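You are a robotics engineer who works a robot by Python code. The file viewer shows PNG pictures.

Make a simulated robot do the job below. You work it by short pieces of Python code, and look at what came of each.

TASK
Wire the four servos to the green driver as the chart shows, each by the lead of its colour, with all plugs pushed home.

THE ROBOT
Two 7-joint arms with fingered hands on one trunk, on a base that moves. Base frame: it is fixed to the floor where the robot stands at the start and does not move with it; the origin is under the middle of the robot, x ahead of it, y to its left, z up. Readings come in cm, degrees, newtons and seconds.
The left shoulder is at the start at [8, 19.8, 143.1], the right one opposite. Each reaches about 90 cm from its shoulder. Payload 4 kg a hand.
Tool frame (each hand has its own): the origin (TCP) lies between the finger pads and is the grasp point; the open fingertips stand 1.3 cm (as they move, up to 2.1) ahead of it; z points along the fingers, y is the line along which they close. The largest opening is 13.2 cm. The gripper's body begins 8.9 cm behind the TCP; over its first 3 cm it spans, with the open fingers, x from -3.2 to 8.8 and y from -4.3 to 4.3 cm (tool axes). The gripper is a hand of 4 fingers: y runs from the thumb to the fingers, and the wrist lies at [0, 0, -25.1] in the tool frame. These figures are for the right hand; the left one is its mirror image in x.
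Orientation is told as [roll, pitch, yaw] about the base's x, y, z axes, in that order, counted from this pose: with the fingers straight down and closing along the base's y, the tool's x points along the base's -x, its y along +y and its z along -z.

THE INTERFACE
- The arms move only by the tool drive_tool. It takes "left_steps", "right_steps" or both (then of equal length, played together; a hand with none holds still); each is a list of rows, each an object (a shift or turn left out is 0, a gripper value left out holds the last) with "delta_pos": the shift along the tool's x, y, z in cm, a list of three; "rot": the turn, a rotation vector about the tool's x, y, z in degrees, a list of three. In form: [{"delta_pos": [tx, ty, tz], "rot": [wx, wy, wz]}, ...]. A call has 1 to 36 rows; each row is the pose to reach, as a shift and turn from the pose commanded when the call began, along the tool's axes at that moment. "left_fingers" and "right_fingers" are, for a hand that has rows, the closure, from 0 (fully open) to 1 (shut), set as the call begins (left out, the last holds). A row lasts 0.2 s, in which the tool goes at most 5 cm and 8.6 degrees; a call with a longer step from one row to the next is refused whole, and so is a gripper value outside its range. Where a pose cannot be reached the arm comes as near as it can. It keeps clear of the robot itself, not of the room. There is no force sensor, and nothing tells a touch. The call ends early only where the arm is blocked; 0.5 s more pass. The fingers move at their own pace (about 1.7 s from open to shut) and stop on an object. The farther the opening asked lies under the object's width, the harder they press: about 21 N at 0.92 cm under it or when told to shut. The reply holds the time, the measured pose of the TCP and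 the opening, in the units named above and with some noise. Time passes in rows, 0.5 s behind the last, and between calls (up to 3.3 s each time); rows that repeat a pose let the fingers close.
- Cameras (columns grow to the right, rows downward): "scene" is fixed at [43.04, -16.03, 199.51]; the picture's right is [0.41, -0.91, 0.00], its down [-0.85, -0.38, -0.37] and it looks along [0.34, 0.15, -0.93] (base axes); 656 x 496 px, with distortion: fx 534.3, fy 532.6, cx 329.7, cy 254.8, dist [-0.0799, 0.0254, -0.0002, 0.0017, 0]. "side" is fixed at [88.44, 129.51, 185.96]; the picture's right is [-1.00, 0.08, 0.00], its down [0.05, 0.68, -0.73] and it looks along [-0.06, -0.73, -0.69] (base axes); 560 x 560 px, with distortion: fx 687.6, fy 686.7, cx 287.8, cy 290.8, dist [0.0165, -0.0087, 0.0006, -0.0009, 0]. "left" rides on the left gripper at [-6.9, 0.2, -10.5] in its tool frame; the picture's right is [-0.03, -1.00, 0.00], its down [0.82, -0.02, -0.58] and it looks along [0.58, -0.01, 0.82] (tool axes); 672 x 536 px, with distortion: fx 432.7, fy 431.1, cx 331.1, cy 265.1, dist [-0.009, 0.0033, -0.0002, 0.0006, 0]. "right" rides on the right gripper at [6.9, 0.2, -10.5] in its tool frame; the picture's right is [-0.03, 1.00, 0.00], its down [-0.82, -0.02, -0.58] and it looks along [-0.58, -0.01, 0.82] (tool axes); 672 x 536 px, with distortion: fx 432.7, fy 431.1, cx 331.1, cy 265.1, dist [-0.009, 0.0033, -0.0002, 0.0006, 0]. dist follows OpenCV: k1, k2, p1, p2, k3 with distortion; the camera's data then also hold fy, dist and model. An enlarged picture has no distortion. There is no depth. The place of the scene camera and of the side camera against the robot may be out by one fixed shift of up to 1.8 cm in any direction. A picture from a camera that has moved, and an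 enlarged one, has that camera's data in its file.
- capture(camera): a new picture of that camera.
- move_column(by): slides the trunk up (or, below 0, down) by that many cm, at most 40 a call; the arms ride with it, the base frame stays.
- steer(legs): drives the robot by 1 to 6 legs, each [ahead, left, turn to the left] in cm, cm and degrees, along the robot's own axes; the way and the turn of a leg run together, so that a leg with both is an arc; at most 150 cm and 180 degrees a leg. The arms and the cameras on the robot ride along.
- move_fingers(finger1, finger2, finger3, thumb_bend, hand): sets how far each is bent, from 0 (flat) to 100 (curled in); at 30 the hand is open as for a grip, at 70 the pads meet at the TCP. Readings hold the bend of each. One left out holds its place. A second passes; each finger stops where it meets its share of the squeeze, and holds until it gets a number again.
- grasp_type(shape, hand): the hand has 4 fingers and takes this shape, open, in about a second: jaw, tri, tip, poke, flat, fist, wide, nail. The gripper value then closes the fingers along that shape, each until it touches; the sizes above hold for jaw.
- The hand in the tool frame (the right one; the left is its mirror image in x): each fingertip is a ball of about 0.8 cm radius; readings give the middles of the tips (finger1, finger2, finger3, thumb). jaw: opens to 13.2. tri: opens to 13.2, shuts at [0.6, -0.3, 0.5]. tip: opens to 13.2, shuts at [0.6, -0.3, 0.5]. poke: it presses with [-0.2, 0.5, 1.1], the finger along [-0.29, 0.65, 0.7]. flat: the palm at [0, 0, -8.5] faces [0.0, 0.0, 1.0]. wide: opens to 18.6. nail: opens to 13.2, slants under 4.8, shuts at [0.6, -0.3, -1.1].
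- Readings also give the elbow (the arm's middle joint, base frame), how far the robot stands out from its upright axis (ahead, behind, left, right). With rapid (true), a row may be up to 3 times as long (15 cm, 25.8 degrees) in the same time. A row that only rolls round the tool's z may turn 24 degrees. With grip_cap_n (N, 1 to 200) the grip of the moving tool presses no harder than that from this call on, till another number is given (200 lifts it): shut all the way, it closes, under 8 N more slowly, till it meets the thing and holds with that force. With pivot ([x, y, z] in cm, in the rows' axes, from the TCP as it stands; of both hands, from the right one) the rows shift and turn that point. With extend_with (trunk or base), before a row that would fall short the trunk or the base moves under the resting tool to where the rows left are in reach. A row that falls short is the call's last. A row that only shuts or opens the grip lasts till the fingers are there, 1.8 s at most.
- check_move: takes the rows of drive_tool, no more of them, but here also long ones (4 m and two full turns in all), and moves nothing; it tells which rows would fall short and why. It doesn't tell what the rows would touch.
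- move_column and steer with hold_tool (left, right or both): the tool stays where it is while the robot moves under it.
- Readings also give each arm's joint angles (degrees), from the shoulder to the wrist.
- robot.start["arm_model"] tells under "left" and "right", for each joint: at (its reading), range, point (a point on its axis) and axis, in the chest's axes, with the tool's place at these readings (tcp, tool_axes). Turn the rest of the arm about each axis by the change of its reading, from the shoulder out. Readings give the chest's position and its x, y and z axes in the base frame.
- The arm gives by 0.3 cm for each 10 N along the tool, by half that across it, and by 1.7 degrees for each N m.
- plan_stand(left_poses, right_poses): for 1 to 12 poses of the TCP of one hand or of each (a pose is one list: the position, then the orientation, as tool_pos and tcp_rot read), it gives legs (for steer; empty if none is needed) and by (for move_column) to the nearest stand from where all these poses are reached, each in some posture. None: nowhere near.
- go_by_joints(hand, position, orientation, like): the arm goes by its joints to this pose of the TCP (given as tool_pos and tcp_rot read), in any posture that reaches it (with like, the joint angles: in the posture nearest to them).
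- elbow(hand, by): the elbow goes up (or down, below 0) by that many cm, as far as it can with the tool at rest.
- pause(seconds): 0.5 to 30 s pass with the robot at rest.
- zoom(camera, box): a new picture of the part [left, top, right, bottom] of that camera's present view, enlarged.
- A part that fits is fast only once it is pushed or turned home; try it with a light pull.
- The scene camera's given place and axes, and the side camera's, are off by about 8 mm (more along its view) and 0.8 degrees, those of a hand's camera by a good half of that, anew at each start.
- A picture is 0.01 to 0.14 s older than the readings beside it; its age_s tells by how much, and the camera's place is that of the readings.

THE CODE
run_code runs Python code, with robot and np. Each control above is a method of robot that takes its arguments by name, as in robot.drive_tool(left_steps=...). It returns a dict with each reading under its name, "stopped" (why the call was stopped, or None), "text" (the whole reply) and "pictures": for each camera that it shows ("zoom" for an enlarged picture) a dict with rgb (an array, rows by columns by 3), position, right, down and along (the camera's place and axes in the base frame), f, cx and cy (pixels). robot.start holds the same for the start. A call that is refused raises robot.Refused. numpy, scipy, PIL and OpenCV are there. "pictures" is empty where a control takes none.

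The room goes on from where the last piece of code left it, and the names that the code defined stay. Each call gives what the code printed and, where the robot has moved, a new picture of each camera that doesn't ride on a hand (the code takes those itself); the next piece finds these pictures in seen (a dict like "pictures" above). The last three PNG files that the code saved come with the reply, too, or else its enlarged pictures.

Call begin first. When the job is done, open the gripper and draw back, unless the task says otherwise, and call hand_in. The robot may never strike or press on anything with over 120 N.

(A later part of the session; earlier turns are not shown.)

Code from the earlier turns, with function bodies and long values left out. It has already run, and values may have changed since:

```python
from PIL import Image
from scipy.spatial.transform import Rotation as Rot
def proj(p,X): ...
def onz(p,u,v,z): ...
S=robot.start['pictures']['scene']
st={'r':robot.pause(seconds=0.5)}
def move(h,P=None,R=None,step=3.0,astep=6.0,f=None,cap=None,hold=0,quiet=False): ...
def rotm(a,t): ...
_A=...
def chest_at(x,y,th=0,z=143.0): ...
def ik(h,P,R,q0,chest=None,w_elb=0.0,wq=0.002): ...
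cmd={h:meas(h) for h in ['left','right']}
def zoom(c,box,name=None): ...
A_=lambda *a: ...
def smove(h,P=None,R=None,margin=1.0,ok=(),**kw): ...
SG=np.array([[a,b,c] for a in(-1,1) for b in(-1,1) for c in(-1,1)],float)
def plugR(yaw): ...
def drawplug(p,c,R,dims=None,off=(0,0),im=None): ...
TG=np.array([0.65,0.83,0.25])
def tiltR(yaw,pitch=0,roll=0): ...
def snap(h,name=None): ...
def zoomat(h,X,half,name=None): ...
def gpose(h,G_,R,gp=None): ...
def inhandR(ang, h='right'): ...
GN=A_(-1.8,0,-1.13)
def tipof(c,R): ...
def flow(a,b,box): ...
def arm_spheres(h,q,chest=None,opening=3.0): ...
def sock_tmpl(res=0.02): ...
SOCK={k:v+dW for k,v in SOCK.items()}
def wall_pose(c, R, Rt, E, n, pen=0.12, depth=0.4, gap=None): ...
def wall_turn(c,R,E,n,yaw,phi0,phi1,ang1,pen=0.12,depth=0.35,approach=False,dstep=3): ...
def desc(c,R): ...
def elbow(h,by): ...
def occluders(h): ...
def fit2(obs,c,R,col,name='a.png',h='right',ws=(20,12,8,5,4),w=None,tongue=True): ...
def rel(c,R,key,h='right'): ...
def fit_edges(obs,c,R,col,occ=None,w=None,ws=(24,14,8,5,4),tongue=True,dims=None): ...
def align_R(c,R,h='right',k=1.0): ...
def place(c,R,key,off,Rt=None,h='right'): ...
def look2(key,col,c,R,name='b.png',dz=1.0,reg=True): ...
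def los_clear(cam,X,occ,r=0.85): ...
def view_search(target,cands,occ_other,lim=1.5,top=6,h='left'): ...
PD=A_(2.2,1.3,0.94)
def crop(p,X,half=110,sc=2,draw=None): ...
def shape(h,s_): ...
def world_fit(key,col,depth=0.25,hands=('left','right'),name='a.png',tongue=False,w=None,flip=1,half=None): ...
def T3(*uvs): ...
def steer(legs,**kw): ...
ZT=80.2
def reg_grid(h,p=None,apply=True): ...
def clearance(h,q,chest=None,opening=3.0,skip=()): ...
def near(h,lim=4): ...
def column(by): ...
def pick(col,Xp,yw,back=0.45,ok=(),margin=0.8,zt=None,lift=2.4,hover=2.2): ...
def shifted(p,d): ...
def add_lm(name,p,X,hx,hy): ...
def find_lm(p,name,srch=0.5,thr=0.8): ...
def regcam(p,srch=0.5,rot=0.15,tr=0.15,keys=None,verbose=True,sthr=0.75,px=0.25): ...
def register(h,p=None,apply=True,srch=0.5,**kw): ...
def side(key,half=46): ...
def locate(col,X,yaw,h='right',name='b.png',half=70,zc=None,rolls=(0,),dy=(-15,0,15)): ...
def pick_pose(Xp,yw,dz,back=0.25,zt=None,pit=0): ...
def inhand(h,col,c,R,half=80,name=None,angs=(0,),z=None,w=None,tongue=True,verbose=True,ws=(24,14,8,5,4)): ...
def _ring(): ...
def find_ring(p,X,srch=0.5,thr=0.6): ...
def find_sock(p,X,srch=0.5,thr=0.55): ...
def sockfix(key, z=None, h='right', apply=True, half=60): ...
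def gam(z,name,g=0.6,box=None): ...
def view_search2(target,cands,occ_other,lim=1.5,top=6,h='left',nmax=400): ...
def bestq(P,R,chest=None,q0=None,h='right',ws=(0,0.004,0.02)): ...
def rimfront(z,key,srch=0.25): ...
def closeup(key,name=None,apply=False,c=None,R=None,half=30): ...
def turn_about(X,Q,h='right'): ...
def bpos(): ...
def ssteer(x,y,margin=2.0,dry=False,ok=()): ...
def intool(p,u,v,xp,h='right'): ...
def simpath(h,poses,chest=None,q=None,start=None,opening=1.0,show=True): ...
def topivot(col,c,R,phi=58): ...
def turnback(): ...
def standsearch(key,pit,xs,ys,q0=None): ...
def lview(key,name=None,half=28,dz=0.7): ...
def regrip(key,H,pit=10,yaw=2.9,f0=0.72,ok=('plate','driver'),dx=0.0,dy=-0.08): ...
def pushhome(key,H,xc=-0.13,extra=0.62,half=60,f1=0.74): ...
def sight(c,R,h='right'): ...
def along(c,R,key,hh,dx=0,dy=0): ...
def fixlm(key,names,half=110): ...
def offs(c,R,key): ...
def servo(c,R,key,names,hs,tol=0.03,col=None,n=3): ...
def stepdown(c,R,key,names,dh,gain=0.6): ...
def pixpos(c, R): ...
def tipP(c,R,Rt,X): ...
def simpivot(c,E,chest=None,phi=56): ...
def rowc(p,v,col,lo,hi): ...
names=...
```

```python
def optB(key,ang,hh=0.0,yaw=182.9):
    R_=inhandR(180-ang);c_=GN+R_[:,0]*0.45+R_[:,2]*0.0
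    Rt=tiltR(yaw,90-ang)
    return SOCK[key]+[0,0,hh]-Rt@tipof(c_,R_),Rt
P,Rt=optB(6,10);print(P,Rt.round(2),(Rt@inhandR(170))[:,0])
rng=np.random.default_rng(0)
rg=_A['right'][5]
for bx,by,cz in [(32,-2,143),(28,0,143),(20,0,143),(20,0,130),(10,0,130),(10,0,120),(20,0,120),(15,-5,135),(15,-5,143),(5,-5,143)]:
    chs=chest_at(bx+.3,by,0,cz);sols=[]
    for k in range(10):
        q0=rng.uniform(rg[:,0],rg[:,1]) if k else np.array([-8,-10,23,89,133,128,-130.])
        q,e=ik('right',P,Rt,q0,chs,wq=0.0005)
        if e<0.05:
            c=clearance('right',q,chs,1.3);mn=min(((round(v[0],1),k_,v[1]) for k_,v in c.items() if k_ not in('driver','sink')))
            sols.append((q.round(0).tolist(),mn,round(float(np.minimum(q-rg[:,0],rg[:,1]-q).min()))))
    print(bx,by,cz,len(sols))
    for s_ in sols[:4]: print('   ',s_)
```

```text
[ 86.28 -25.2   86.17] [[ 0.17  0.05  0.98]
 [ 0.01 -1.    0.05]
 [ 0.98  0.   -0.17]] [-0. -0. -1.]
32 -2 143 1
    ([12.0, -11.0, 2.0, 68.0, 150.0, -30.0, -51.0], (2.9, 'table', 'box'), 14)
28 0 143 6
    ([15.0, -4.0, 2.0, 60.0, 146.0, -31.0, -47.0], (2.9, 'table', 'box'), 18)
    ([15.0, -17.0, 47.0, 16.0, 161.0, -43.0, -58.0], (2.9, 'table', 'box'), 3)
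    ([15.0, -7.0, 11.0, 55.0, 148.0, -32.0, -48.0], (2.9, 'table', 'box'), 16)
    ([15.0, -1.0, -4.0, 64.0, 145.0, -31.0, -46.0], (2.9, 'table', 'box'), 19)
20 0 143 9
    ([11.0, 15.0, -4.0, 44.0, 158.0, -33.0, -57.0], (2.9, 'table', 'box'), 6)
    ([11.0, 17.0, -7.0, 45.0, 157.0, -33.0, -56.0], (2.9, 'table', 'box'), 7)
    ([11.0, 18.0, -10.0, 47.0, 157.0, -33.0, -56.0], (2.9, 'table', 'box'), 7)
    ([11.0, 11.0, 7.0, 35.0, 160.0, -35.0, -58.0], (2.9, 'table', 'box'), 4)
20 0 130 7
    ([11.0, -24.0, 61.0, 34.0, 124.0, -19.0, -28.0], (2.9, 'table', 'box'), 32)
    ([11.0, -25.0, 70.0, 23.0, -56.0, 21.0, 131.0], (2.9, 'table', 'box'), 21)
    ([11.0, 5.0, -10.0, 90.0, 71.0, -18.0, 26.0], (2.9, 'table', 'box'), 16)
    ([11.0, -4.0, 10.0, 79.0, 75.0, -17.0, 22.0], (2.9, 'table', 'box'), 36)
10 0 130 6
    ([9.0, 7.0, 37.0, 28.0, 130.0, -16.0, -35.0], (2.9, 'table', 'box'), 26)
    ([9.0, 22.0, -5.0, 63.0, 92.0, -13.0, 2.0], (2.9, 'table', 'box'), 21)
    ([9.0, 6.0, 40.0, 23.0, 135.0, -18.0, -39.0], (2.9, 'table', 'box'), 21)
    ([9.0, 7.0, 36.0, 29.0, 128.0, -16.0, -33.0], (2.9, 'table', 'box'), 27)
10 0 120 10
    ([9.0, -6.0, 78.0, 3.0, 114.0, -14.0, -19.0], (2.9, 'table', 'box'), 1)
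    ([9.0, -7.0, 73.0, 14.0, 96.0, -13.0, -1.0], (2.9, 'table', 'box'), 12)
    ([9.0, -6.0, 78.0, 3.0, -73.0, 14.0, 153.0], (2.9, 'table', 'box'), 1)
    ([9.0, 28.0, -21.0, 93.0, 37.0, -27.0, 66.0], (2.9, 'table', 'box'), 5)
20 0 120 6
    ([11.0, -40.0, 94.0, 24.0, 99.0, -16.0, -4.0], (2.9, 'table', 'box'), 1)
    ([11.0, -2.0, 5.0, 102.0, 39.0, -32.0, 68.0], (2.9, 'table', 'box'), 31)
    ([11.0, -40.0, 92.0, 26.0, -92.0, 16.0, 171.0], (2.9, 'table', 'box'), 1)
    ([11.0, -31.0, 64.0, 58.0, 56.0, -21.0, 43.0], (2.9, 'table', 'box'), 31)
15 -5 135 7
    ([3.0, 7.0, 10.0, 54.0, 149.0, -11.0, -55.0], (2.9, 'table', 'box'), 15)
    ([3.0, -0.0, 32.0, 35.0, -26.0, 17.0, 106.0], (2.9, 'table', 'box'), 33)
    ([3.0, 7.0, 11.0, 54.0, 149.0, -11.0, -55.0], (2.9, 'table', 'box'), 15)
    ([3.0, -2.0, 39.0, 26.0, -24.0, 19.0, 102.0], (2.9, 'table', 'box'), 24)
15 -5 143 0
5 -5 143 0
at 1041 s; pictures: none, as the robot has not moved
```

```python
def GP_(G,yw,pt,ro=0): 
    Rt=tiltR(yw,pt,ro);return (gpose('right',G,Rt,GN),Rt)
wp=[GP_((80,-20,92),50,0),GP_((82,-20,93),100,0),GP_((83,-22,93),140,25),GP_((84,-24,91),182.9,56),optB(6,10,3),optB(6,10,0)]
for bx,by in [(32,-2.5),(28,0),(26,-4)]:
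    print(bx,by);chs=chest_at(bx+.3,by,0,143.1)
    q0,e=ik('right',*cmd['right'],st['r']['right_joint angles'],chs)
    simpath('right',wp,chest=chs,q=q0)
def chkpath(h,poses):
    p0,Ra=cmd[h];rows=[{'delta_pos':(Ra.T@(np.array(P)-p0)).tolist(),'rot':Rot.from_matrix(Ra.T@R).as_rotvec(degrees=True).tolist()} for P,R in poses]
    r=robot.check_move(**{h+'_steps':rows});print(r['text'][:900]);return r
_=chkpath('right',wp)
```

```text
32 -2.5
plan right ikerr 0.00 [ -1.  -6.  30.  79. 133. 130.  -6.] {}
plan right ikerr 0.00 [ -1.  -2.  35.  69. 135. 128. -55.] {}
plan right ikerr 0.00 [ -9. -12.  35.  79. 129. 103. -74.] {}
plan right ikerr 2.04 [ -1. -10. -11. 111. 163.  40. -96.] {}
plan right ikerr 2.21 [ 11.  -3. -21.  89. 141. -23. -44.] {}
plan right ikerr 0.00 [ 11.   1. -22.  80. 152. -29. -53.] {'driver': (1.3, 'finger', np.float64(1.0)), 'sink': (2.7, 'finger', np.float64(1.0)), 'table': (2.9, 'box', np.float64(1.0))}
28 0
plan right ikerr 0.00 [  2.   2.  27.  72. 135. 127.  -7.] {}
plan right ikerr 0.00 [  3.   8.  30.  62. 137. 124. -56.] {}
plan right ikerr 0.00 [ -5.  -4.  32.  73. 132. 100. -77.] {}
plan right ikerr 2.82 [  2.  -2. -12. 105. 163.  42. -99.] {}
plan right ikerr 3.07 [ 15.   5. -21.  83. 133. -25. -36.] {}
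plan right ikerr 0.00 [ 15.   8. -21.  72. 146. -31. -47.] {'driver': (1.3, 'finger', np.float64(1.0)), 'sink': (2.7, 'finger', np.float64(1.0)), 'table': (2.9, 'box', np.float64(1.0))}
26 -4
plan right ikerr 0.00 [ -3.   7.  24.  68. 136. 125.  -1.] {}
plan right ikerr 0.00 [ -2.  14.  26.  58. 138. 121. -49.] {}
plan right ikerr 0.00 [-10.   2.  29.  69. 130. 100. -72.] {}
plan right ikerr 1.59 [ -2.   0. -11. 102. 163.  41. -96.] {}
plan right ikerr 1.76 [  6.   6. -21.  80. 153. -19. -56.] {}
plan right ikerr 0.06 [  6.   6. -14.  66. 163. -26. -63.] {'driver': (1.3, 'finger', np.float64(1.0)), 'sink': (2.7, 'finger', np.float64(1.0)), 'table': (2.9, 'box', np.float64(1.0))}
right hand would fall short: row 4, 5, 6 (row 4: joint 5 at its end (1 is at the shoulder); short by 0.3 cm and 12.0 degrees; another posture of the arm reaches the last pose; with extend_with the robot looks for a place from which the rows are in reach)
right fingertips at the last pose, as now bent (base frame): [[87.1, -29.5, 87.9], [86.6, -29.5, 84.4], [86.1, -20.8, 84.4], [86.7, -20.7, 88.0]]
at 1041 s; pictures: scene, side
```

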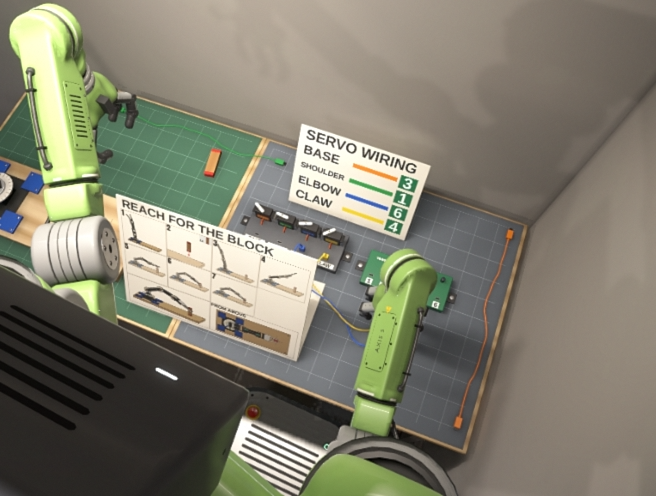

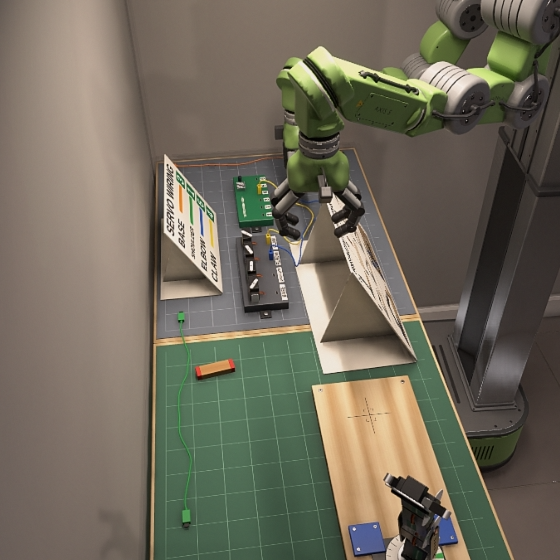

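```python
def mkwp(y1,yw1=182.9):
    return [GP_((80,-17,92),50,0),GP_((84,-12,94),100,0),GP_((85,y1,93),140,25),GP_((86,y1,91),yw1,50),GP_((86,y1,91),yw1,65),GP_((86,y1,91),182.9,80),GP_((85,-18,91),182.9,80),optB(6,10,3),optB(6,10,0)]
for y1,yw1 in [(-12,182.9),(-14,175),(-12,190)]:
    print(y1,yw1)
    wp=mkwp(y1,yw1)
    simpath('right',wp)
    _=chkpath('right',wp)
```

```text
-12 182.9
plan right ikerr 0.00 [ -5.  -6.  30.  79. 133. 130.  -2.] {}
plan right ikerr 0.00 [-10.   5.  32.  65. 135. 128. -45.] {}
plan right ikerr 0.00 [-22.  -3.  33.  70. 124. 107. -64.] {}
plan right ikerr 0.00 [-17. -19.  25.  86. 151.  50. -82.] {}
plan right ikerr 0.00 [-19. -19.  15.  87. 134.  27. -53.] {}
plan right ikerr 0.00 [-21. -10.  -5.  88.  64.  22.  19.] {}
plan right ikerr 0.01 [ -7. -12.  -9.  93.  24.  10.  62.] {}
plan right ikerr 0.01 [ 12.  -8. -10.  84. -53.  24. 127.] {}
plan right ikerr 0.00 [ 12.  -4. -12.  75. -44.  29. 114.] {'driver': (1.3, 'finger', np.float64(1.0)), 'sink': (2.7, 'finger', np.float64(1.0)), 'table': (2.9, 'box', np.float64(1.0))}
every row is in reach
right fingertips at the last pose, as now bent (base frame): [[87.1, -29.5, 87.9], [86.6, -29.5, 84.4], [86.1, -20.8, 84.4], [86.7, -20.7, 88.0]]
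-14 175
plan right ikerr 0.00 [ -5.  -6.  30.  79. 133. 130.  -2.] {}
plan right ikerr 0.00 [-10.   5.  32.  65. 135. 128. -45.] {}
plan right ikerr 0.00 [-19.  -4.  33.  72. 125. 106. -66.] {}
plan right ikerr 0.00 [-18. -19.  25.  85. 141.  54. -72.] {}
plan right ikerr 0.00 [-21. -19.  15.  87. 120.  35. -40.] {}
plan right ikerr 0.00 [-16. -11.  -5.  89.  58.  17.  27.] {}
plan right ikerr 0.00 [ -7. -12.  -9.  93.  24.  10.  62.] {}
plan right ikerr 0.01 [ 12.  -9.  -9.  83. -53.  24. 127.] {}
plan right ikerr 0.00 [ 12.  -4. -11.  75. -44.  29. 114.] {'driver': (1.3, 'finger', np.float64(1.0)), 'sink': (2.7, 'finger', np.float64(1.0)), 'table': (2.9, 'box', np.float64(1.0))}
every row is in reach
right fingertips at the last pose, as now bent (base frame): [[87.1, -29.5, 87.9], [86.6, -29.5, 84.4], [86.1, -20.8, 84.4], [86.7, -20.7, 88.0]]
-12 190
plan right ikerr 0.00 [ -5.  -6.  30.  79. 133. 130.  -2.] {}
plan right ikerr 0.00 [-10.   5.  32.  65. 135. 128. -45.] {}
plan right ikerr 0.00 [-22.  -3.  33.  70. 124. 107. -64.] {}
plan right ikerr 0.04 [-13. -11.   7.  98. 163.  51. -99.] {}
plan right ikerr 0.21 [-14.  -0. -25. 109. 163.  22. -83.] {}
plan right ikerr 0.01 [-21.  -5. -16.  93.  65.  22.  19.] {}
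plan right ikerr 0.01 [ -7.  -9. -14.  96.  24.  10.  61.] {}
plan right ikerr 0.01 [ 12.  -4. -19.  88. -53.  24. 127.] {}
plan right ikerr 0.00 [ 12.  -0. -19.  79. -44.  29. 114.] {'driver': (1.3, 'finger', np.float64(1.0)), 'sink': (2.7, 'finger', np.float64(1.0)), 'table': (2.9, 'box', np.float64(1.0))}
right hand would fall short: row 4, 5, 6 (row 4: joint 5 at its end (1 is at the shoulder); short by 1.2 cm and 139.0 degrees; another posture of the arm reaches the last pose; with extend_with the robot looks for a place from which the rows are in reach)
right fingertips at the last pose, as now bent (base frame): [[87.1, -29.5, 87.9], [86.6, -29.5, 84.4], [86.1, -20.8, 84.4], [86.7, -20.7, 88.0]]
at 1041 s; pictures: scene, side
```

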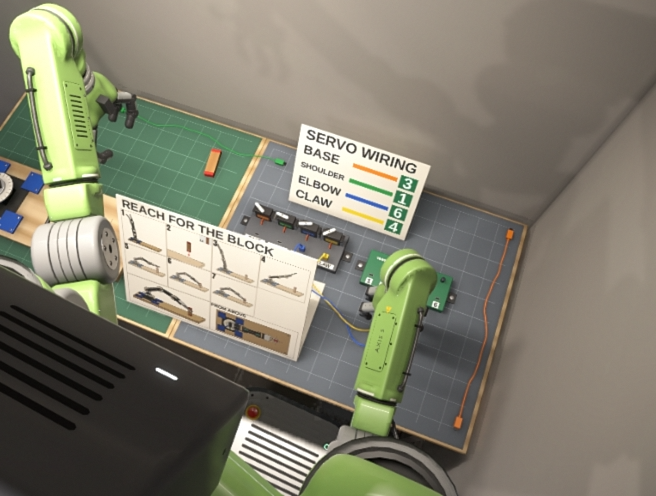

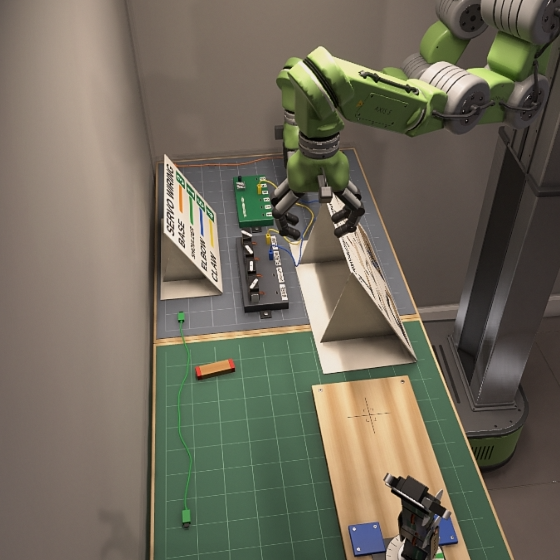

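```python
for ang in (10,6,3,0):
    P,Rt=optB(6,ang,-0.45)
    q,e=ik('right',P,Rt,[12,-4,-12,75,-44,29,114])
    sp=arm_spheres('right',q,None,1.3)
    d={}
    for s_ in sp:
        g=s_[0][2]-80.2-s_[1]
        if s_[2] not in d or g<d[s_[2]][0]: d[s_[2]]=(round(g,1),s_[0].round(0).tolist(),s_[1])
    print(ang,q.round(0),e.round(3),d)
z=zoom('side',[250,30,420,240],'a.png')
```

```text
10 [ 12.  -3. -12.  74. -43.  30. 113.] 0.0 {'upper': (np.float64(22.5), [38.0, -21.0, 109.0], np.float64(6.5)), 'fore': (np.float64(5.2), [62.0, -26.0, 90.0], np.float64(4.7)), 'wrist': (np.float64(4.6), [72.0, -26.0, 88.0], np.float64(3.5)), 'palm': (np.float64(3.7), [75.0, -27.0, 87.0], 2.8), 'box': (np.float64(2.4), [73.0, -26.0, 85.0], 1.9), 'cam': (np.float64(11.1), [76.0, -26.0, 93.0], 1.3), 'finger': (np.float64(3.0), [85.0, -29.0, 84.0], np.float64(1.0))}
6 [ 12.  -1. -13.  69. -39.  38. 103.] 0.001 {'upper': (np.float64(22.5), [39.0, -22.0, 109.0], np.float64(6.5)), 'fore': (np.float64(3.5), [61.0, -26.0, 88.0], np.float64(4.7)), 'wrist': (np.float64(3.0), [61.0, -26.0, 88.0], 5.2), 'palm': (np.float64(3.0), [75.0, -27.0, 86.0], 2.8), 'box': (np.float64(1.6), [73.0, -26.0, 84.0], 1.9), 'cam': (np.float64(10.5), [75.0, -26.0, 92.0], 1.3), 'finger': (np.float64(3.0), [85.0, -29.0, 84.0], np.float64(1.0))}
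3 [ 12.   1. -14.  64. -37.  45.  98.] 0.001 {'upper': (np.float64(22.5), [40.0, -22.0, 109.0], np.float64(6.5)), 'fore': (np.float64(2.3), [61.0, -26.0, 87.0], np.float64(4.7)), 'wrist': (np.float64(1.8), [61.0, -26.0, 87.0], 5.2), 'palm': (np.float64(2.5), [75.0, -27.0, 85.0], 2.8), 'box': (np.float64(1.0), [73.0, -26.0, 83.0], 1.9), 'cam': (np.float64(10.0), [75.0, -26.0, 91.0], 1.3), 'finger': (np.float64(3.0), [85.0, -29.0, 84.0], np.float64(1.0))}
0 [ 13.   4. -15.  59. -36.  52.  93.] 0.002 {'upper': (np.float64(22.5), [41.0, -22.0, 109.0], np.float64(6.5)), 'fore': (np.float64(1.1), [61.0, -26.0, 86.0], np.float64(4.7)), 'wrist': (np.float64(0.6), [61.0, -26.0, 86.0], 5.2), 'palm': (np.float64(1.9), [75.0, -24.0, 85.0], 2.8), 'box': (np.float64(0.3), [73.0, -26.0, 82.0], 1.9), 'cam': (np.float64(9.4), [75.0, -26.0, 91.0], 1.3), 'finger': (np.float64(2.8), [77.0, -22.0, 84.0], np.float64(1.1))}
at 1041 s; pictures: a.png
```

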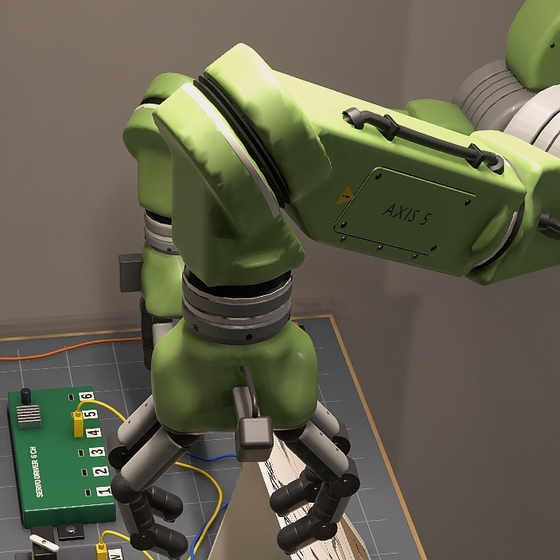

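```python
p=snap('right');print(register('right',p,srch=0.6))
X,yw=locate('blue',A_(76.2,-17.6,ZT+0.47),8)
smove('right',*pick_pose(X,yw,2.2,0.2),f=0.85,hold=6,ok=('table',),margin=0.8,step=2)
X,yw=locate('blue',X,yw)
move('right',*pick_pose(X,yw,1.2,0.2),hold=1,quiet=True)
move('right',*pick_pose(X,yw,0.15,0.2),step=0.5,hold=2)
move('right',f=0.96,cap=5,hold=8,quiet=True);print(st['r']['right_fingertips'])
snap('right','a.png')
X2=A_(75.5,-25,0)
smove('right',*pick_pose(X2,yw,0.35,0.2),step=0.7,hold=2,ok=('table',))
snap('right','c.png');
```

```text
reg [1, 2, 3, 5, 'L2', 'L3', 'L4', 'txt', 'txt2'] shift [-0.1   0.03 -0.03  0.05  0.02  0.05] res 0.8
[-0.1   0.03 -0.03  0.05  0.02  0.05]
locate score 0.94 [ 75.95 -17.55  80.65] yaw 3.7 roll 0.2 pitch -0.4
right [ 73.98 -17.68  82.05] [0.1, -0.3, 3.5] err [ 0.02 -0.    0.16] 0.4 open 1.91 q [-7.1, -7.6, 14.6, 84.1, 144.2, 110.8, 57.6]
   near {'table': (2.2, 'finger')}
locate score 0.95 [ 75.9  -17.54  80.63] yaw 3.4 roll -2.3 pitch -1.8
right [ 73.81 -17.69  79.95] [0.1, -0.3, 3.5] err [-0.09 -0.03  0.11] 0.35 open 1.92 q [-7.1, -6.0, 12.4, 81.4, 146.7, 105.9, 60.0]
[[1.77, 1.05, -1.15], [-1.81, 1.21, -0.95], [-1.8, -1.19, -1.03], [1.9, -1.13, -1.13]]
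right [ 73.36 -25.05  80.17] [0.1, -0.3, 3.5] err [-0.14  0.07  0.13] 0.35 open 0.61 q [5.6, -7.6, 13.5, 82.0, 146.5, 106.3, 47.1]
   near {'table': (0.4, 'finger')}
at 1052 s; pictures: scene, side, b.png, a.png, c.png
```

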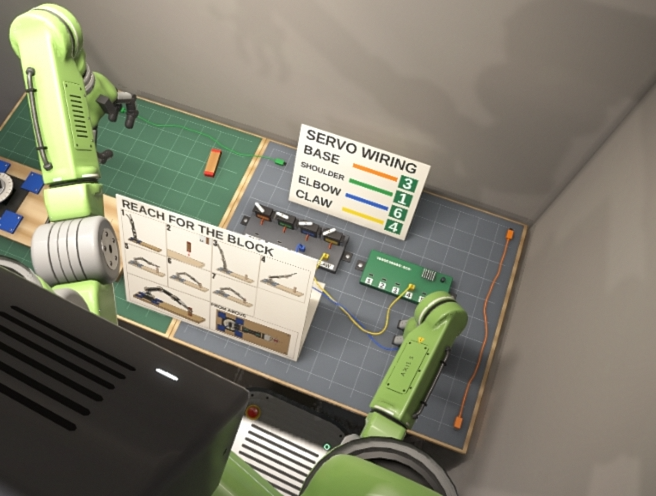

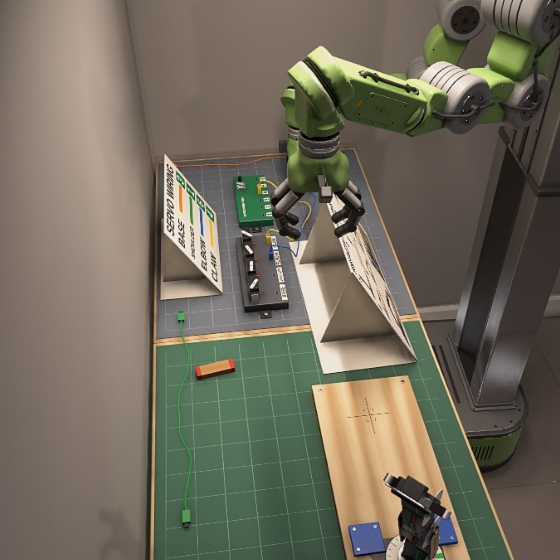

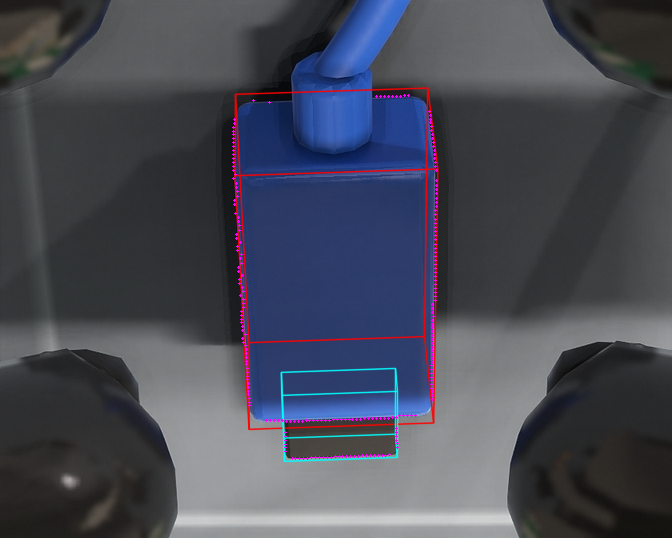

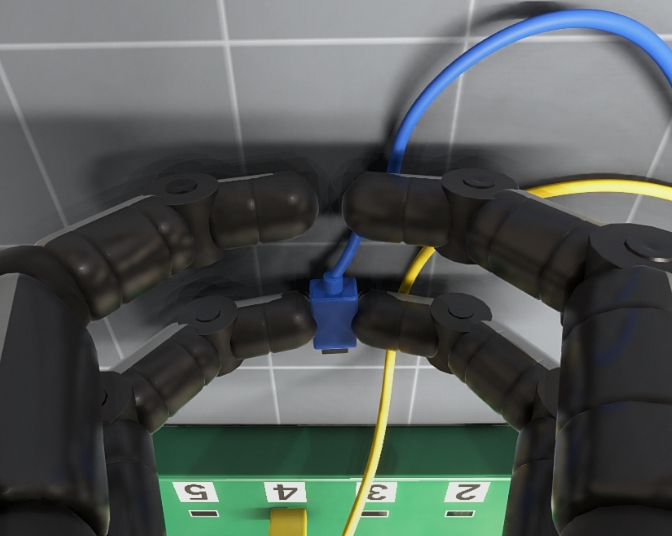

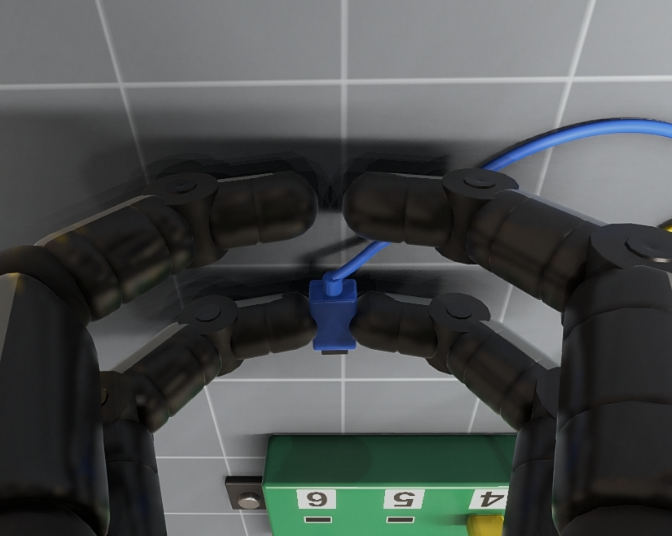

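```python
yw=-38
X2=A_(75.8,-26,0)
smove('right',*pick_pose(X2,yw,0.35,0.2),step=0.7,astep=5,hold=1,ok=('table',),quiet=True)
move('right',*pick_pose(X2,yw,0.12,0.2),step=0.3,hold=1,quiet=True)
move('right',f=0.82,hold=6,quiet=True)
move('right',*pick_pose(X2,yw,3,0.2),step=1,hold=2,quiet=True)
p=snap('right','c.png');print(register('right',p,srch=0.6))
X,yw=locate('blue',A_(75.8,-26,ZT+0.47),yw)
```

```text
reg [6, 'L6'] shift [ 0.11  0.07  0.01 -0.    0.02 -0.02] res 0.5
[ 0.11  0.07  0.01 -0.    0.02 -0.02]
locate score 0.72 [ 76.28 -25.2   80.63] yaw -63.0 roll -4.3 pitch -1.6
at 1059 s; pictures: scene, side, c.png, b.png
```

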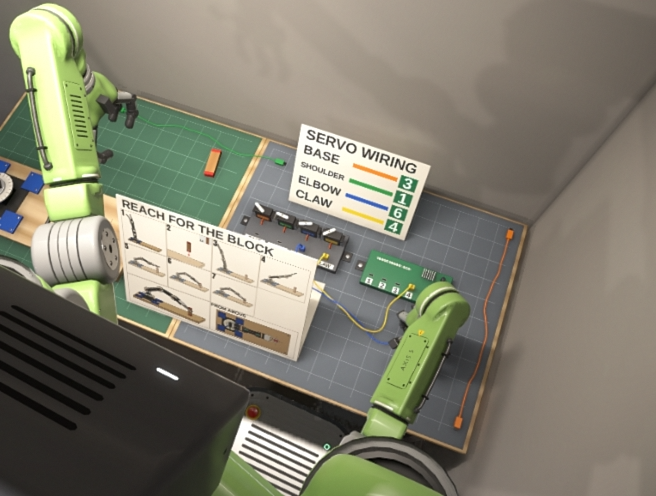

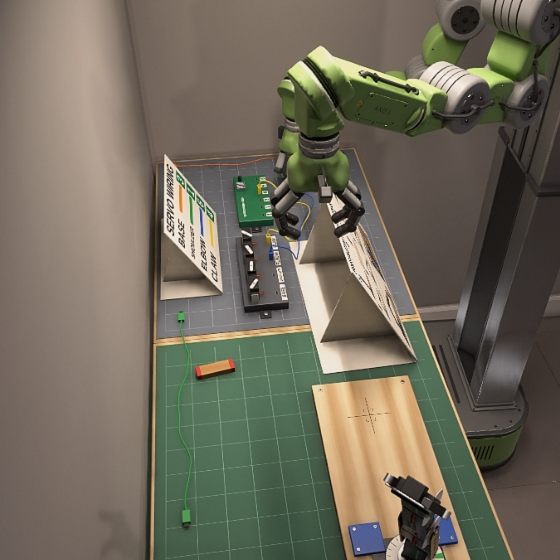

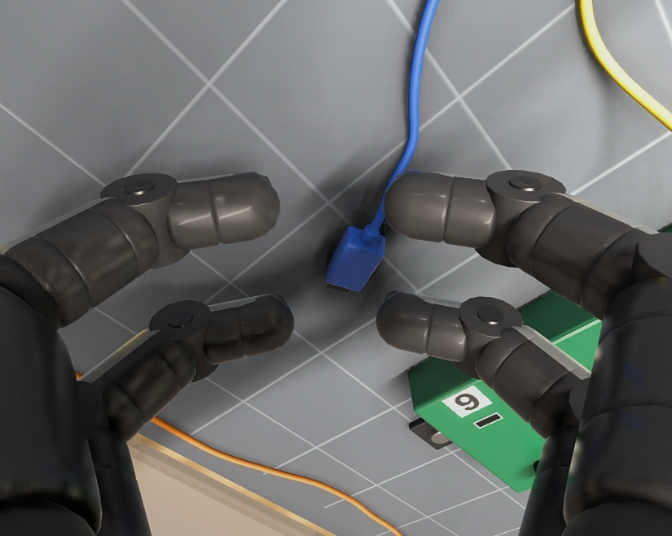

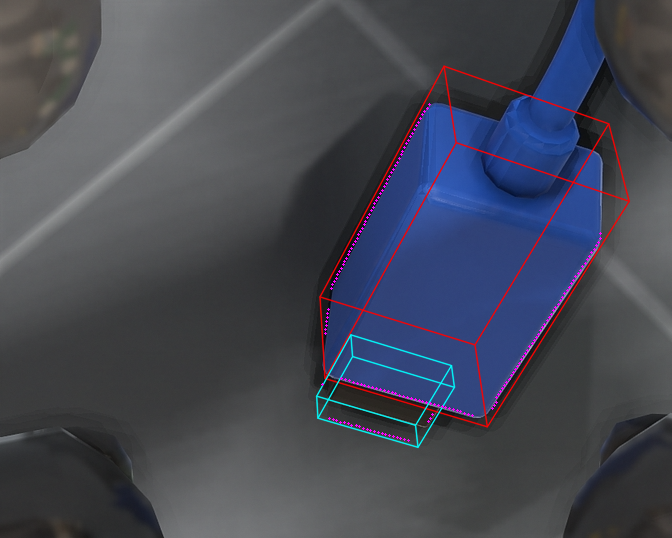

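```python
z=zoomat('right',A_(75,-24,ZT+1.5),130);gam(z,'a.png',0.6)
u,v=proj(S,A_(75,-25,81));print(u,v)
zz=zoom('scene',[u-45,v-34,u+45,v+34],'b.png')
print(st['r']['right_fingertips'])
```

```text
424.6506273254858 343.899134208316
[[1.84, 1.99, -1.04], [-1.8, 2.04, -1.19], [-1.81, -1.89, -1.06], [1.95, -2.04, -1.05]]
at 1059 s; pictures: a.png, b.png
```

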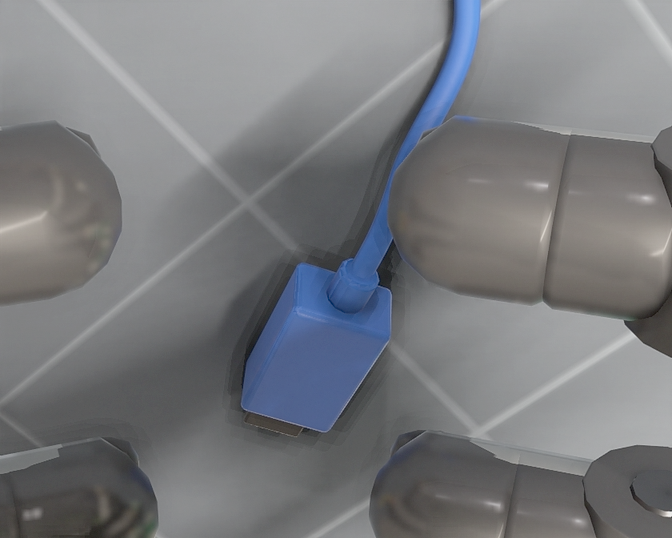

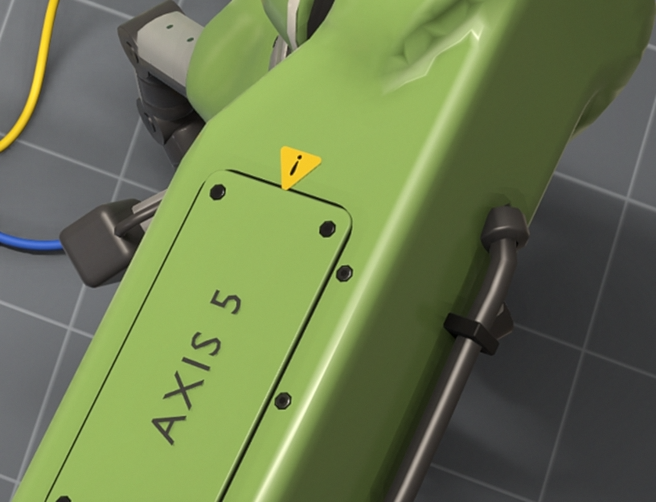

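```python
X=A_(76.4,-25.35,ZT+.47);yw=-58
smove('right',*pick_pose(X,yw,2.4,0.45),step=1,hold=3,ok=('table',))
p=snap('right','c.png')
X,yw=locate('blue',X,yw)
```

```text
right [ 75.04 -23.33  82.09] [-0.1, -0.2, -57.9] err [-0.17  0.11 -0.  ] 0.24 open 2.39 q [2.3, -4.7, 12.5, 83.8, 143.3, 111.7, 109.1]
   near {'driver': (2.1, 'finger'), 'table': (2.4, 'finger')}
locate score 0.67 [ 76.17 -25.23  80.7 ] yaw -58.0 roll 2.8 pitch -0.4
at 1061 s; pictures: scene, side, c.png, b.png
```

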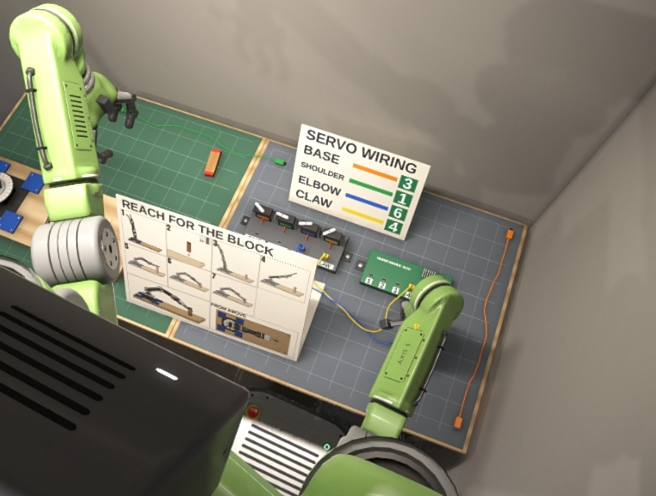

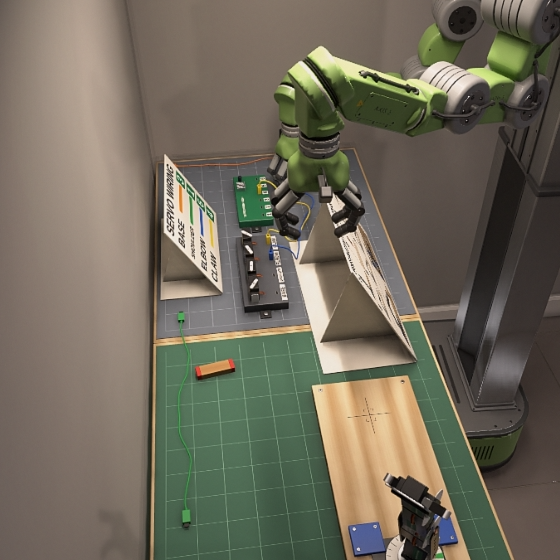

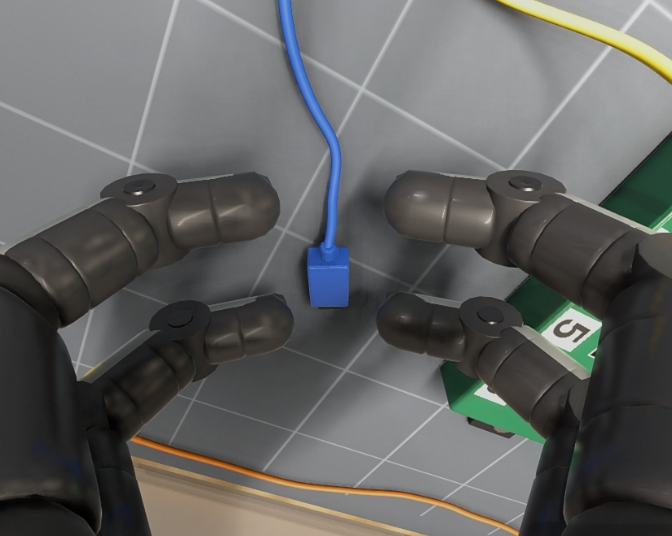

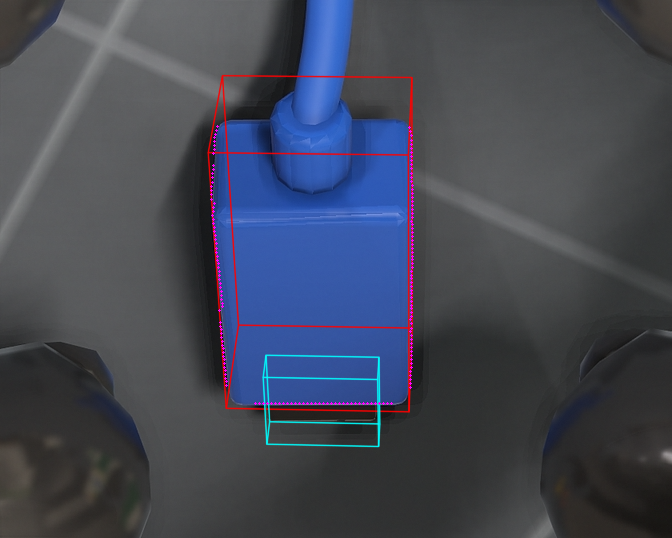

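```python
z=zoomat('right',X,70);occ=occluders('right')
for pt in (15,22,28,35):
    Rp=plugR(yw)@rotm([0,1,0],np.radians(pt));hz=1.1*np.sin(np.radians(pt))+0.47*np.cos(np.radians(pt))
    Xc=onz(z,*proj(z,X+0.15*plugR(yw)[:,0]),ZT+hz)
    c,R,sc,data=fit_edges([z],Xc,Rp,'blue',occ,w=(1,1,10,.3,.05,.05),ws=(36,24,14,8,5,4))
    low=((c+(SG*PD/2)@R.T)[:,2].min(),(c+(A_(PD[0]/2+TG[0]/2,0,0)+SG*TG/2)@R.T)[:,2].min())
    print(pt,'sc %.2f'%sc,c,'yaw %.1f pitch %.1f roll %.1f'%(np.degrees(np.arctan2(R[1,0],R[0,0])),-np.degrees(np.arcsin(R[2,0])),np.degrees(np.arctan2(R[2,1],R[2,2]))),low)
    if pt==22: cb,Rb=c,R;Image.fromarray(drawplug(z,c,R)).save('a.png')
gam(z,'b.png',0.5);
```

```text
15 sc 0.84 [ 76.17 -25.25  80.92] yaw -58.5 pitch 17.6 roll -0.1 (np.float64(80.14095100259333), np.float64(80.27370592291408))
22 sc 0.83 [ 76.17 -25.25  80.92] yaw -58.5 pitch 17.6 roll -0.1 (np.float64(80.14348623532523), np.float64(80.27657317266545))
28 sc 0.84 [ 76.17 -25.25  80.93] yaw -58.5 pitch 17.6 roll -0.1 (np.float64(80.145638387835), np.float64(80.2783204784171))
35 sc 0.87 [ 76.17 -25.24  80.93] yaw -58.5 pitch 17.5 roll 0.0 (np.float64(80.1485995477327), np.float64(80.28207305784164))
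at 1061 s; pictures: a.png, b.png
```

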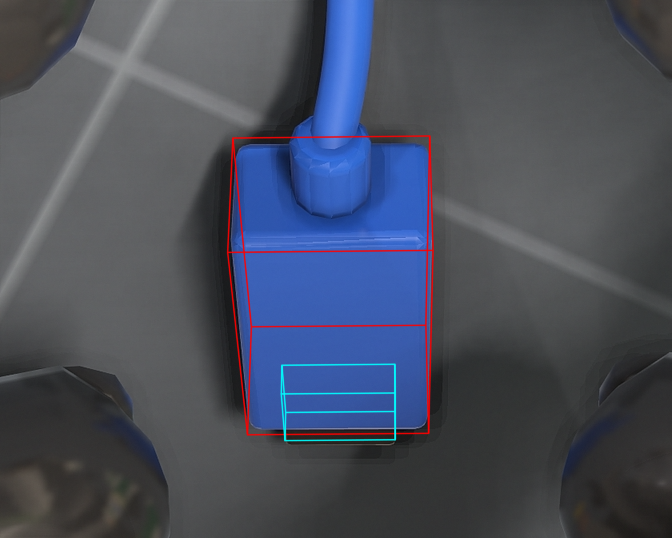

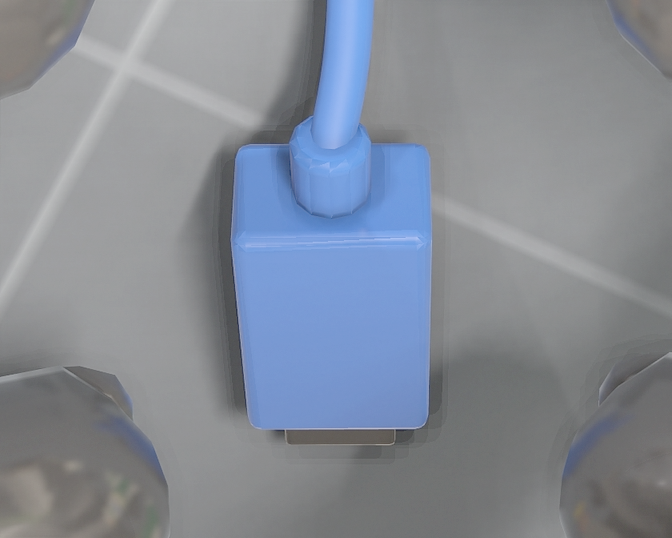

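```python
yw=-58.5;Xp=cb.copy()
move('right',*pick_pose(Xp,yw,1.2,0.38),hold=1,quiet=True)
move('right',*pick_pose(Xp,yw,0.12,0.38),step=0.4,hold=2)
snap('right','c.png')
move('right',f=0.96,cap=5,hold=10,quiet=True);print(st['r']['right_fingertips'])
move('right',cmd['right'][0]+[0,0,2.5],step=0.8,hold=2,quiet=True)
R_=inhandR(180-17.6)
ch,Rh=inhand('right','blue',GN+R_[:,0]*0.4,R_,name='a.png',angs=(-12,-6,0,6))[:2]
snap('right','b.png');
```

```text
right [ 74.89 -23.41  79.88] [0.0, -0.2, -58.3] err [-0.14 -0.02  0.07] 0.28 open 2.4 q [2.4, -3.4, 9.9, 81.1, 146.4, 105.8, 112.5]
[[1.81, 0.58, -1.31], [-1.77, 1.25, -1.12], [-1.88, -1.22, -1.17], [1.81, -1.14, -1.29]]
score 0.94 rel grip [ 0.56 -0.03 -0.04] centre [-2.36 -0.02 -0.96] ang 15.3 side -0.0 twist -0.2 tip [-4.05 -0.02 -0.5 ]
at 1066 s; pictures: scene, side, c.png, a.png, b.png
```

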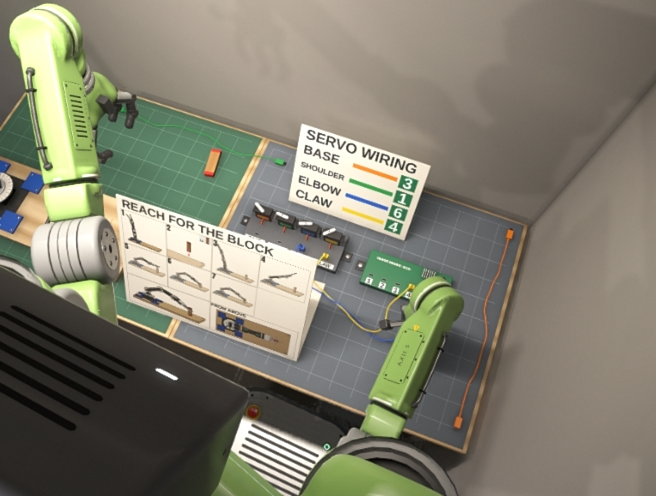

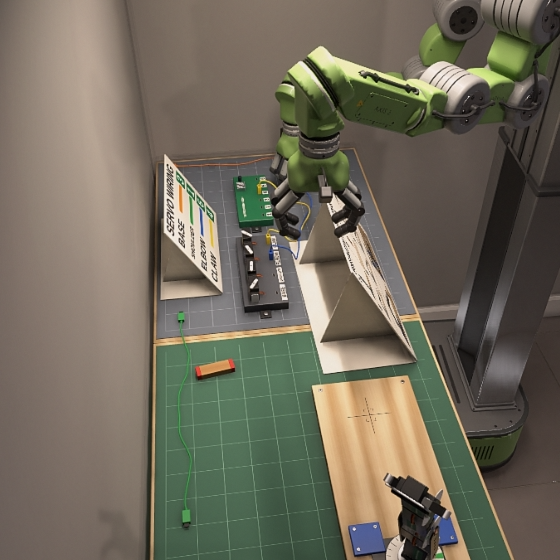

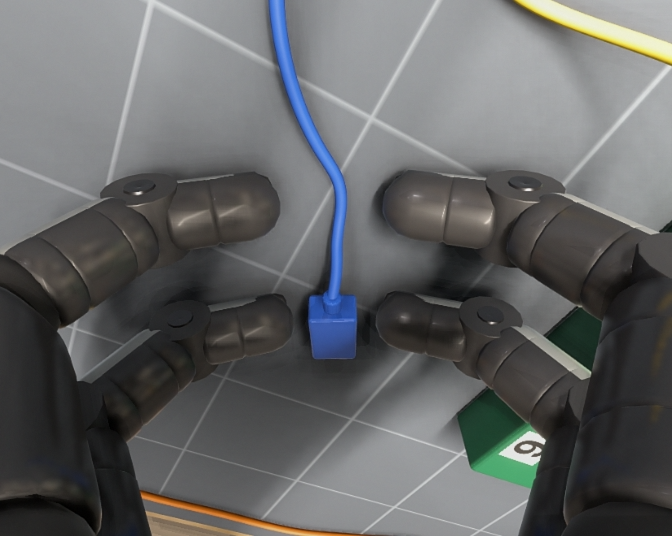

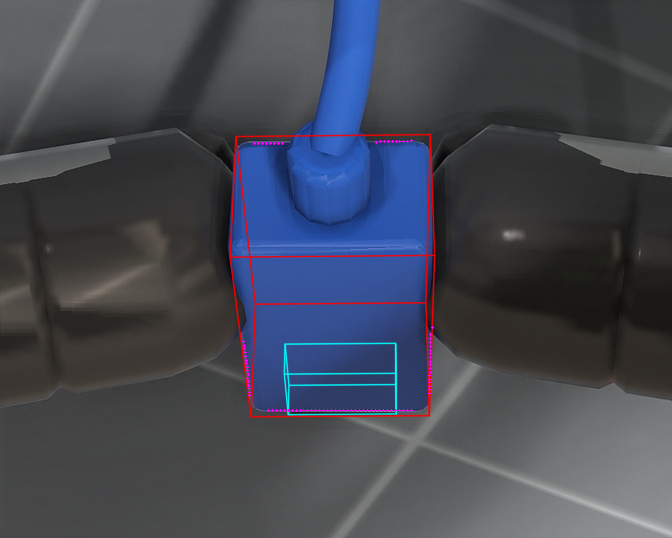

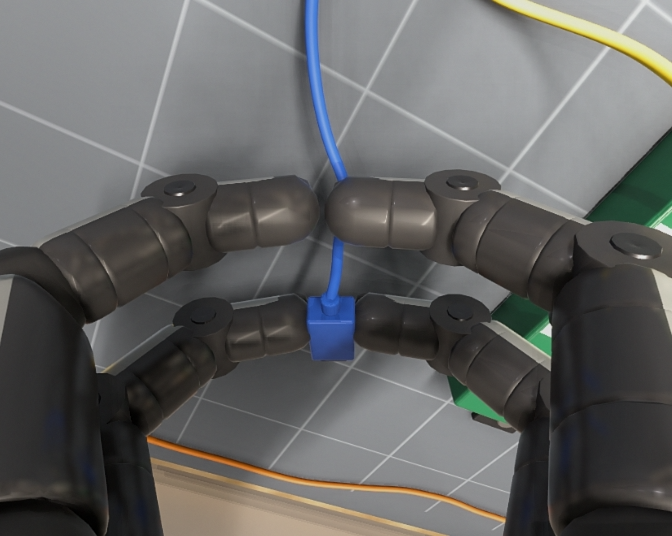

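```python
def azR(az,pt,spin): return tiltR(180+az,pt)@rotm([0,0,1],np.radians(spin))
def GA(G,az,pt,spin):
    Rt=azR(az,pt,spin);return (gpose('right',G,Rt,GN),Rt)
print(np.degrees(Rot.from_matrix(azR(-25,0,-146.5).T@cmd['right'][1]).magnitude()))
wp=[GA((77,-25,88),-25,10,-146),GA((79,-25,90),-25,28,-140),GA((81,-25,90),-25,45,-115),GA((82,-25,90),-22,62,-70),GA((83,-25,90),-12,78,-30),GA((84,-25,89.5),2.9,80,0),GA((84.8,-25.3,88),2.9,75,0)]
simpath('right',wp)
_=chkpath('right',wp)
```

```text
1.2396648541397822e-14
plan right ikerr 0.00 [ -0. -11.  16.  95. 141. 109. 114.] {'driver': (3.1, 'finger', np.float64(0.25)), 'table': (3.4, 'finger', np.float64(0.25))}
plan right ikerr 0.00 [ -6. -16.  12. 102. 140.  88. 137.] {}
plan right ikerr 1.89 [ -8.  -7. -12. 113. 139.  69. 171.] {}
plan right ikerr 11.09 [  8.  -7. -12. 118. 163.  66. 171.] {}
plan right ikerr 20.26 [ 15.   0. -12. 125. 163.  94. 171.] {}
plan right ikerr 23.00 [ 25.  10. -12. 119. 163. 123. 171.] {'rwall': (0.9, 'wrist', np.float64(1.0))}
plan right ikerr 22.83 [ 25.  12. -12. 114. 163. 121. 171.] {'rwall': (0.5, 'wrist', np.float64(1.0))}
right hand would fall short: row 3, 4, 5, 6, 7 (row 3: joint 7 at its end (1 is at the shoulder); short by 0.6 cm and 6.0 degrees; another posture of the arm reaches the last pose; with extend_with the robot looks for a place from which the rows are in reach)
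right fingertips at the last pose, as now bent (base frame): [[85.4, -25.9, 91.6], [84.7, -26.5, 88.1], [84.6, -24.0, 88.1], [85.3, -24.2, 91.7]]
at 1066 s; pictures: scene, side
```

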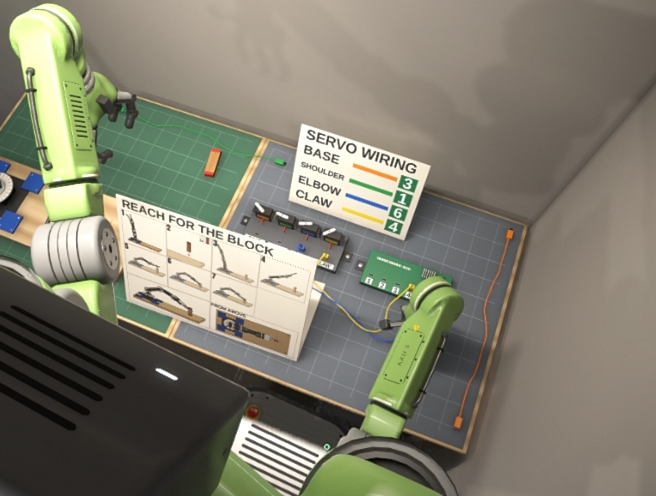

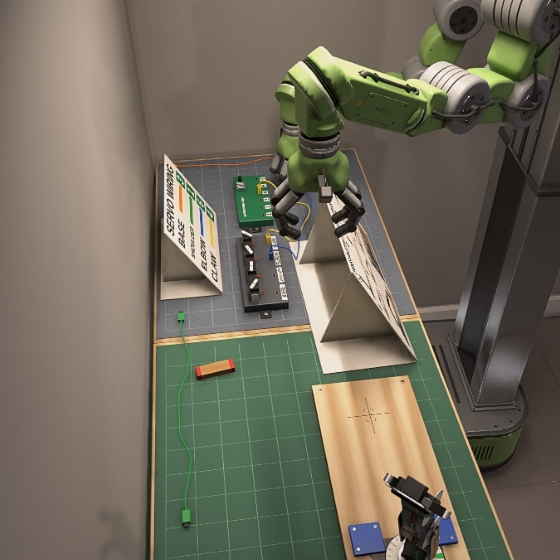

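```python
wp=[GP_((77,-22,88),-40,0),GP_((79,-18,91),20,0),GP_((82,-16,93),100,0),GP_((84,-16,93),140,25),GP_((85,-16,92),165,50),GP_((85,-17,91),165,68),GP_((85,-19,90),172,80),GP_((84.5,-23,89.5),182.9,82),GP_((84.7,-25.3,88),182.9,79),GP_((84.8,-25.3,87),182.9,75)]
simpath('right',wp)
_=chkpath('right',wp)
```

```text
plan right ikerr 0.00 [ -1.  -7.  19.  87. 137. 123.  89.] {'driver': (3.1, 'finger', np.float64(0.25)), 'table': (3.5, 'finger', np.float64(0.25))}
plan right ikerr 0.00 [ -5.  -8.  28.  82. 134. 128.  29.] {}
plan right ikerr 0.00 [ -5.  -2.  36.  67. 135. 127. -50.] {}
plan right ikerr 0.00 [-17.  -9.  37.  73. 126. 105. -68.] {}
plan right ikerr 0.00 [-20. -21.  28.  85. 130.  62. -61.] {}
plan right ikerr 0.00 [-23. -20.  16.  85. 102.  45. -24.] {}
plan right ikerr 0.00 [-15. -15.   2.  83.  62.  28.  19.] {}
plan right ikerr 0.01 [  6. -16.   0.  83. -38.  20. 115.] {}
plan right ikerr 0.00 [ 12. -16.   4.  79. -58.  22. 132.] {}
plan right ikerr 0.00 [ 12. -18.   9.  77. -69.  18. 145.] {'driver': (3.7, 'finger', np.float64(1.0)), 'sink': (3.9, 'finger', np.float64(1.0))}
right hand would fall short: row 4, 5, 6, 7, 8, 9, 10 (row 4: joint 7 at its end (1 is at the shoulder); short by 1.2 cm and 107.0 degrees; another posture of the arm reaches the last pose; with extend_with the robot looks for a place from which the rows are in reach)
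right fingertips at the last pose, as now bent (base frame): [[85.4, -25.9, 90.6], [84.7, -26.5, 87.1], [84.6, -24.0, 87.1], [85.3, -24.2, 90.7]]
at 1066 s; pictures: scene, side
```

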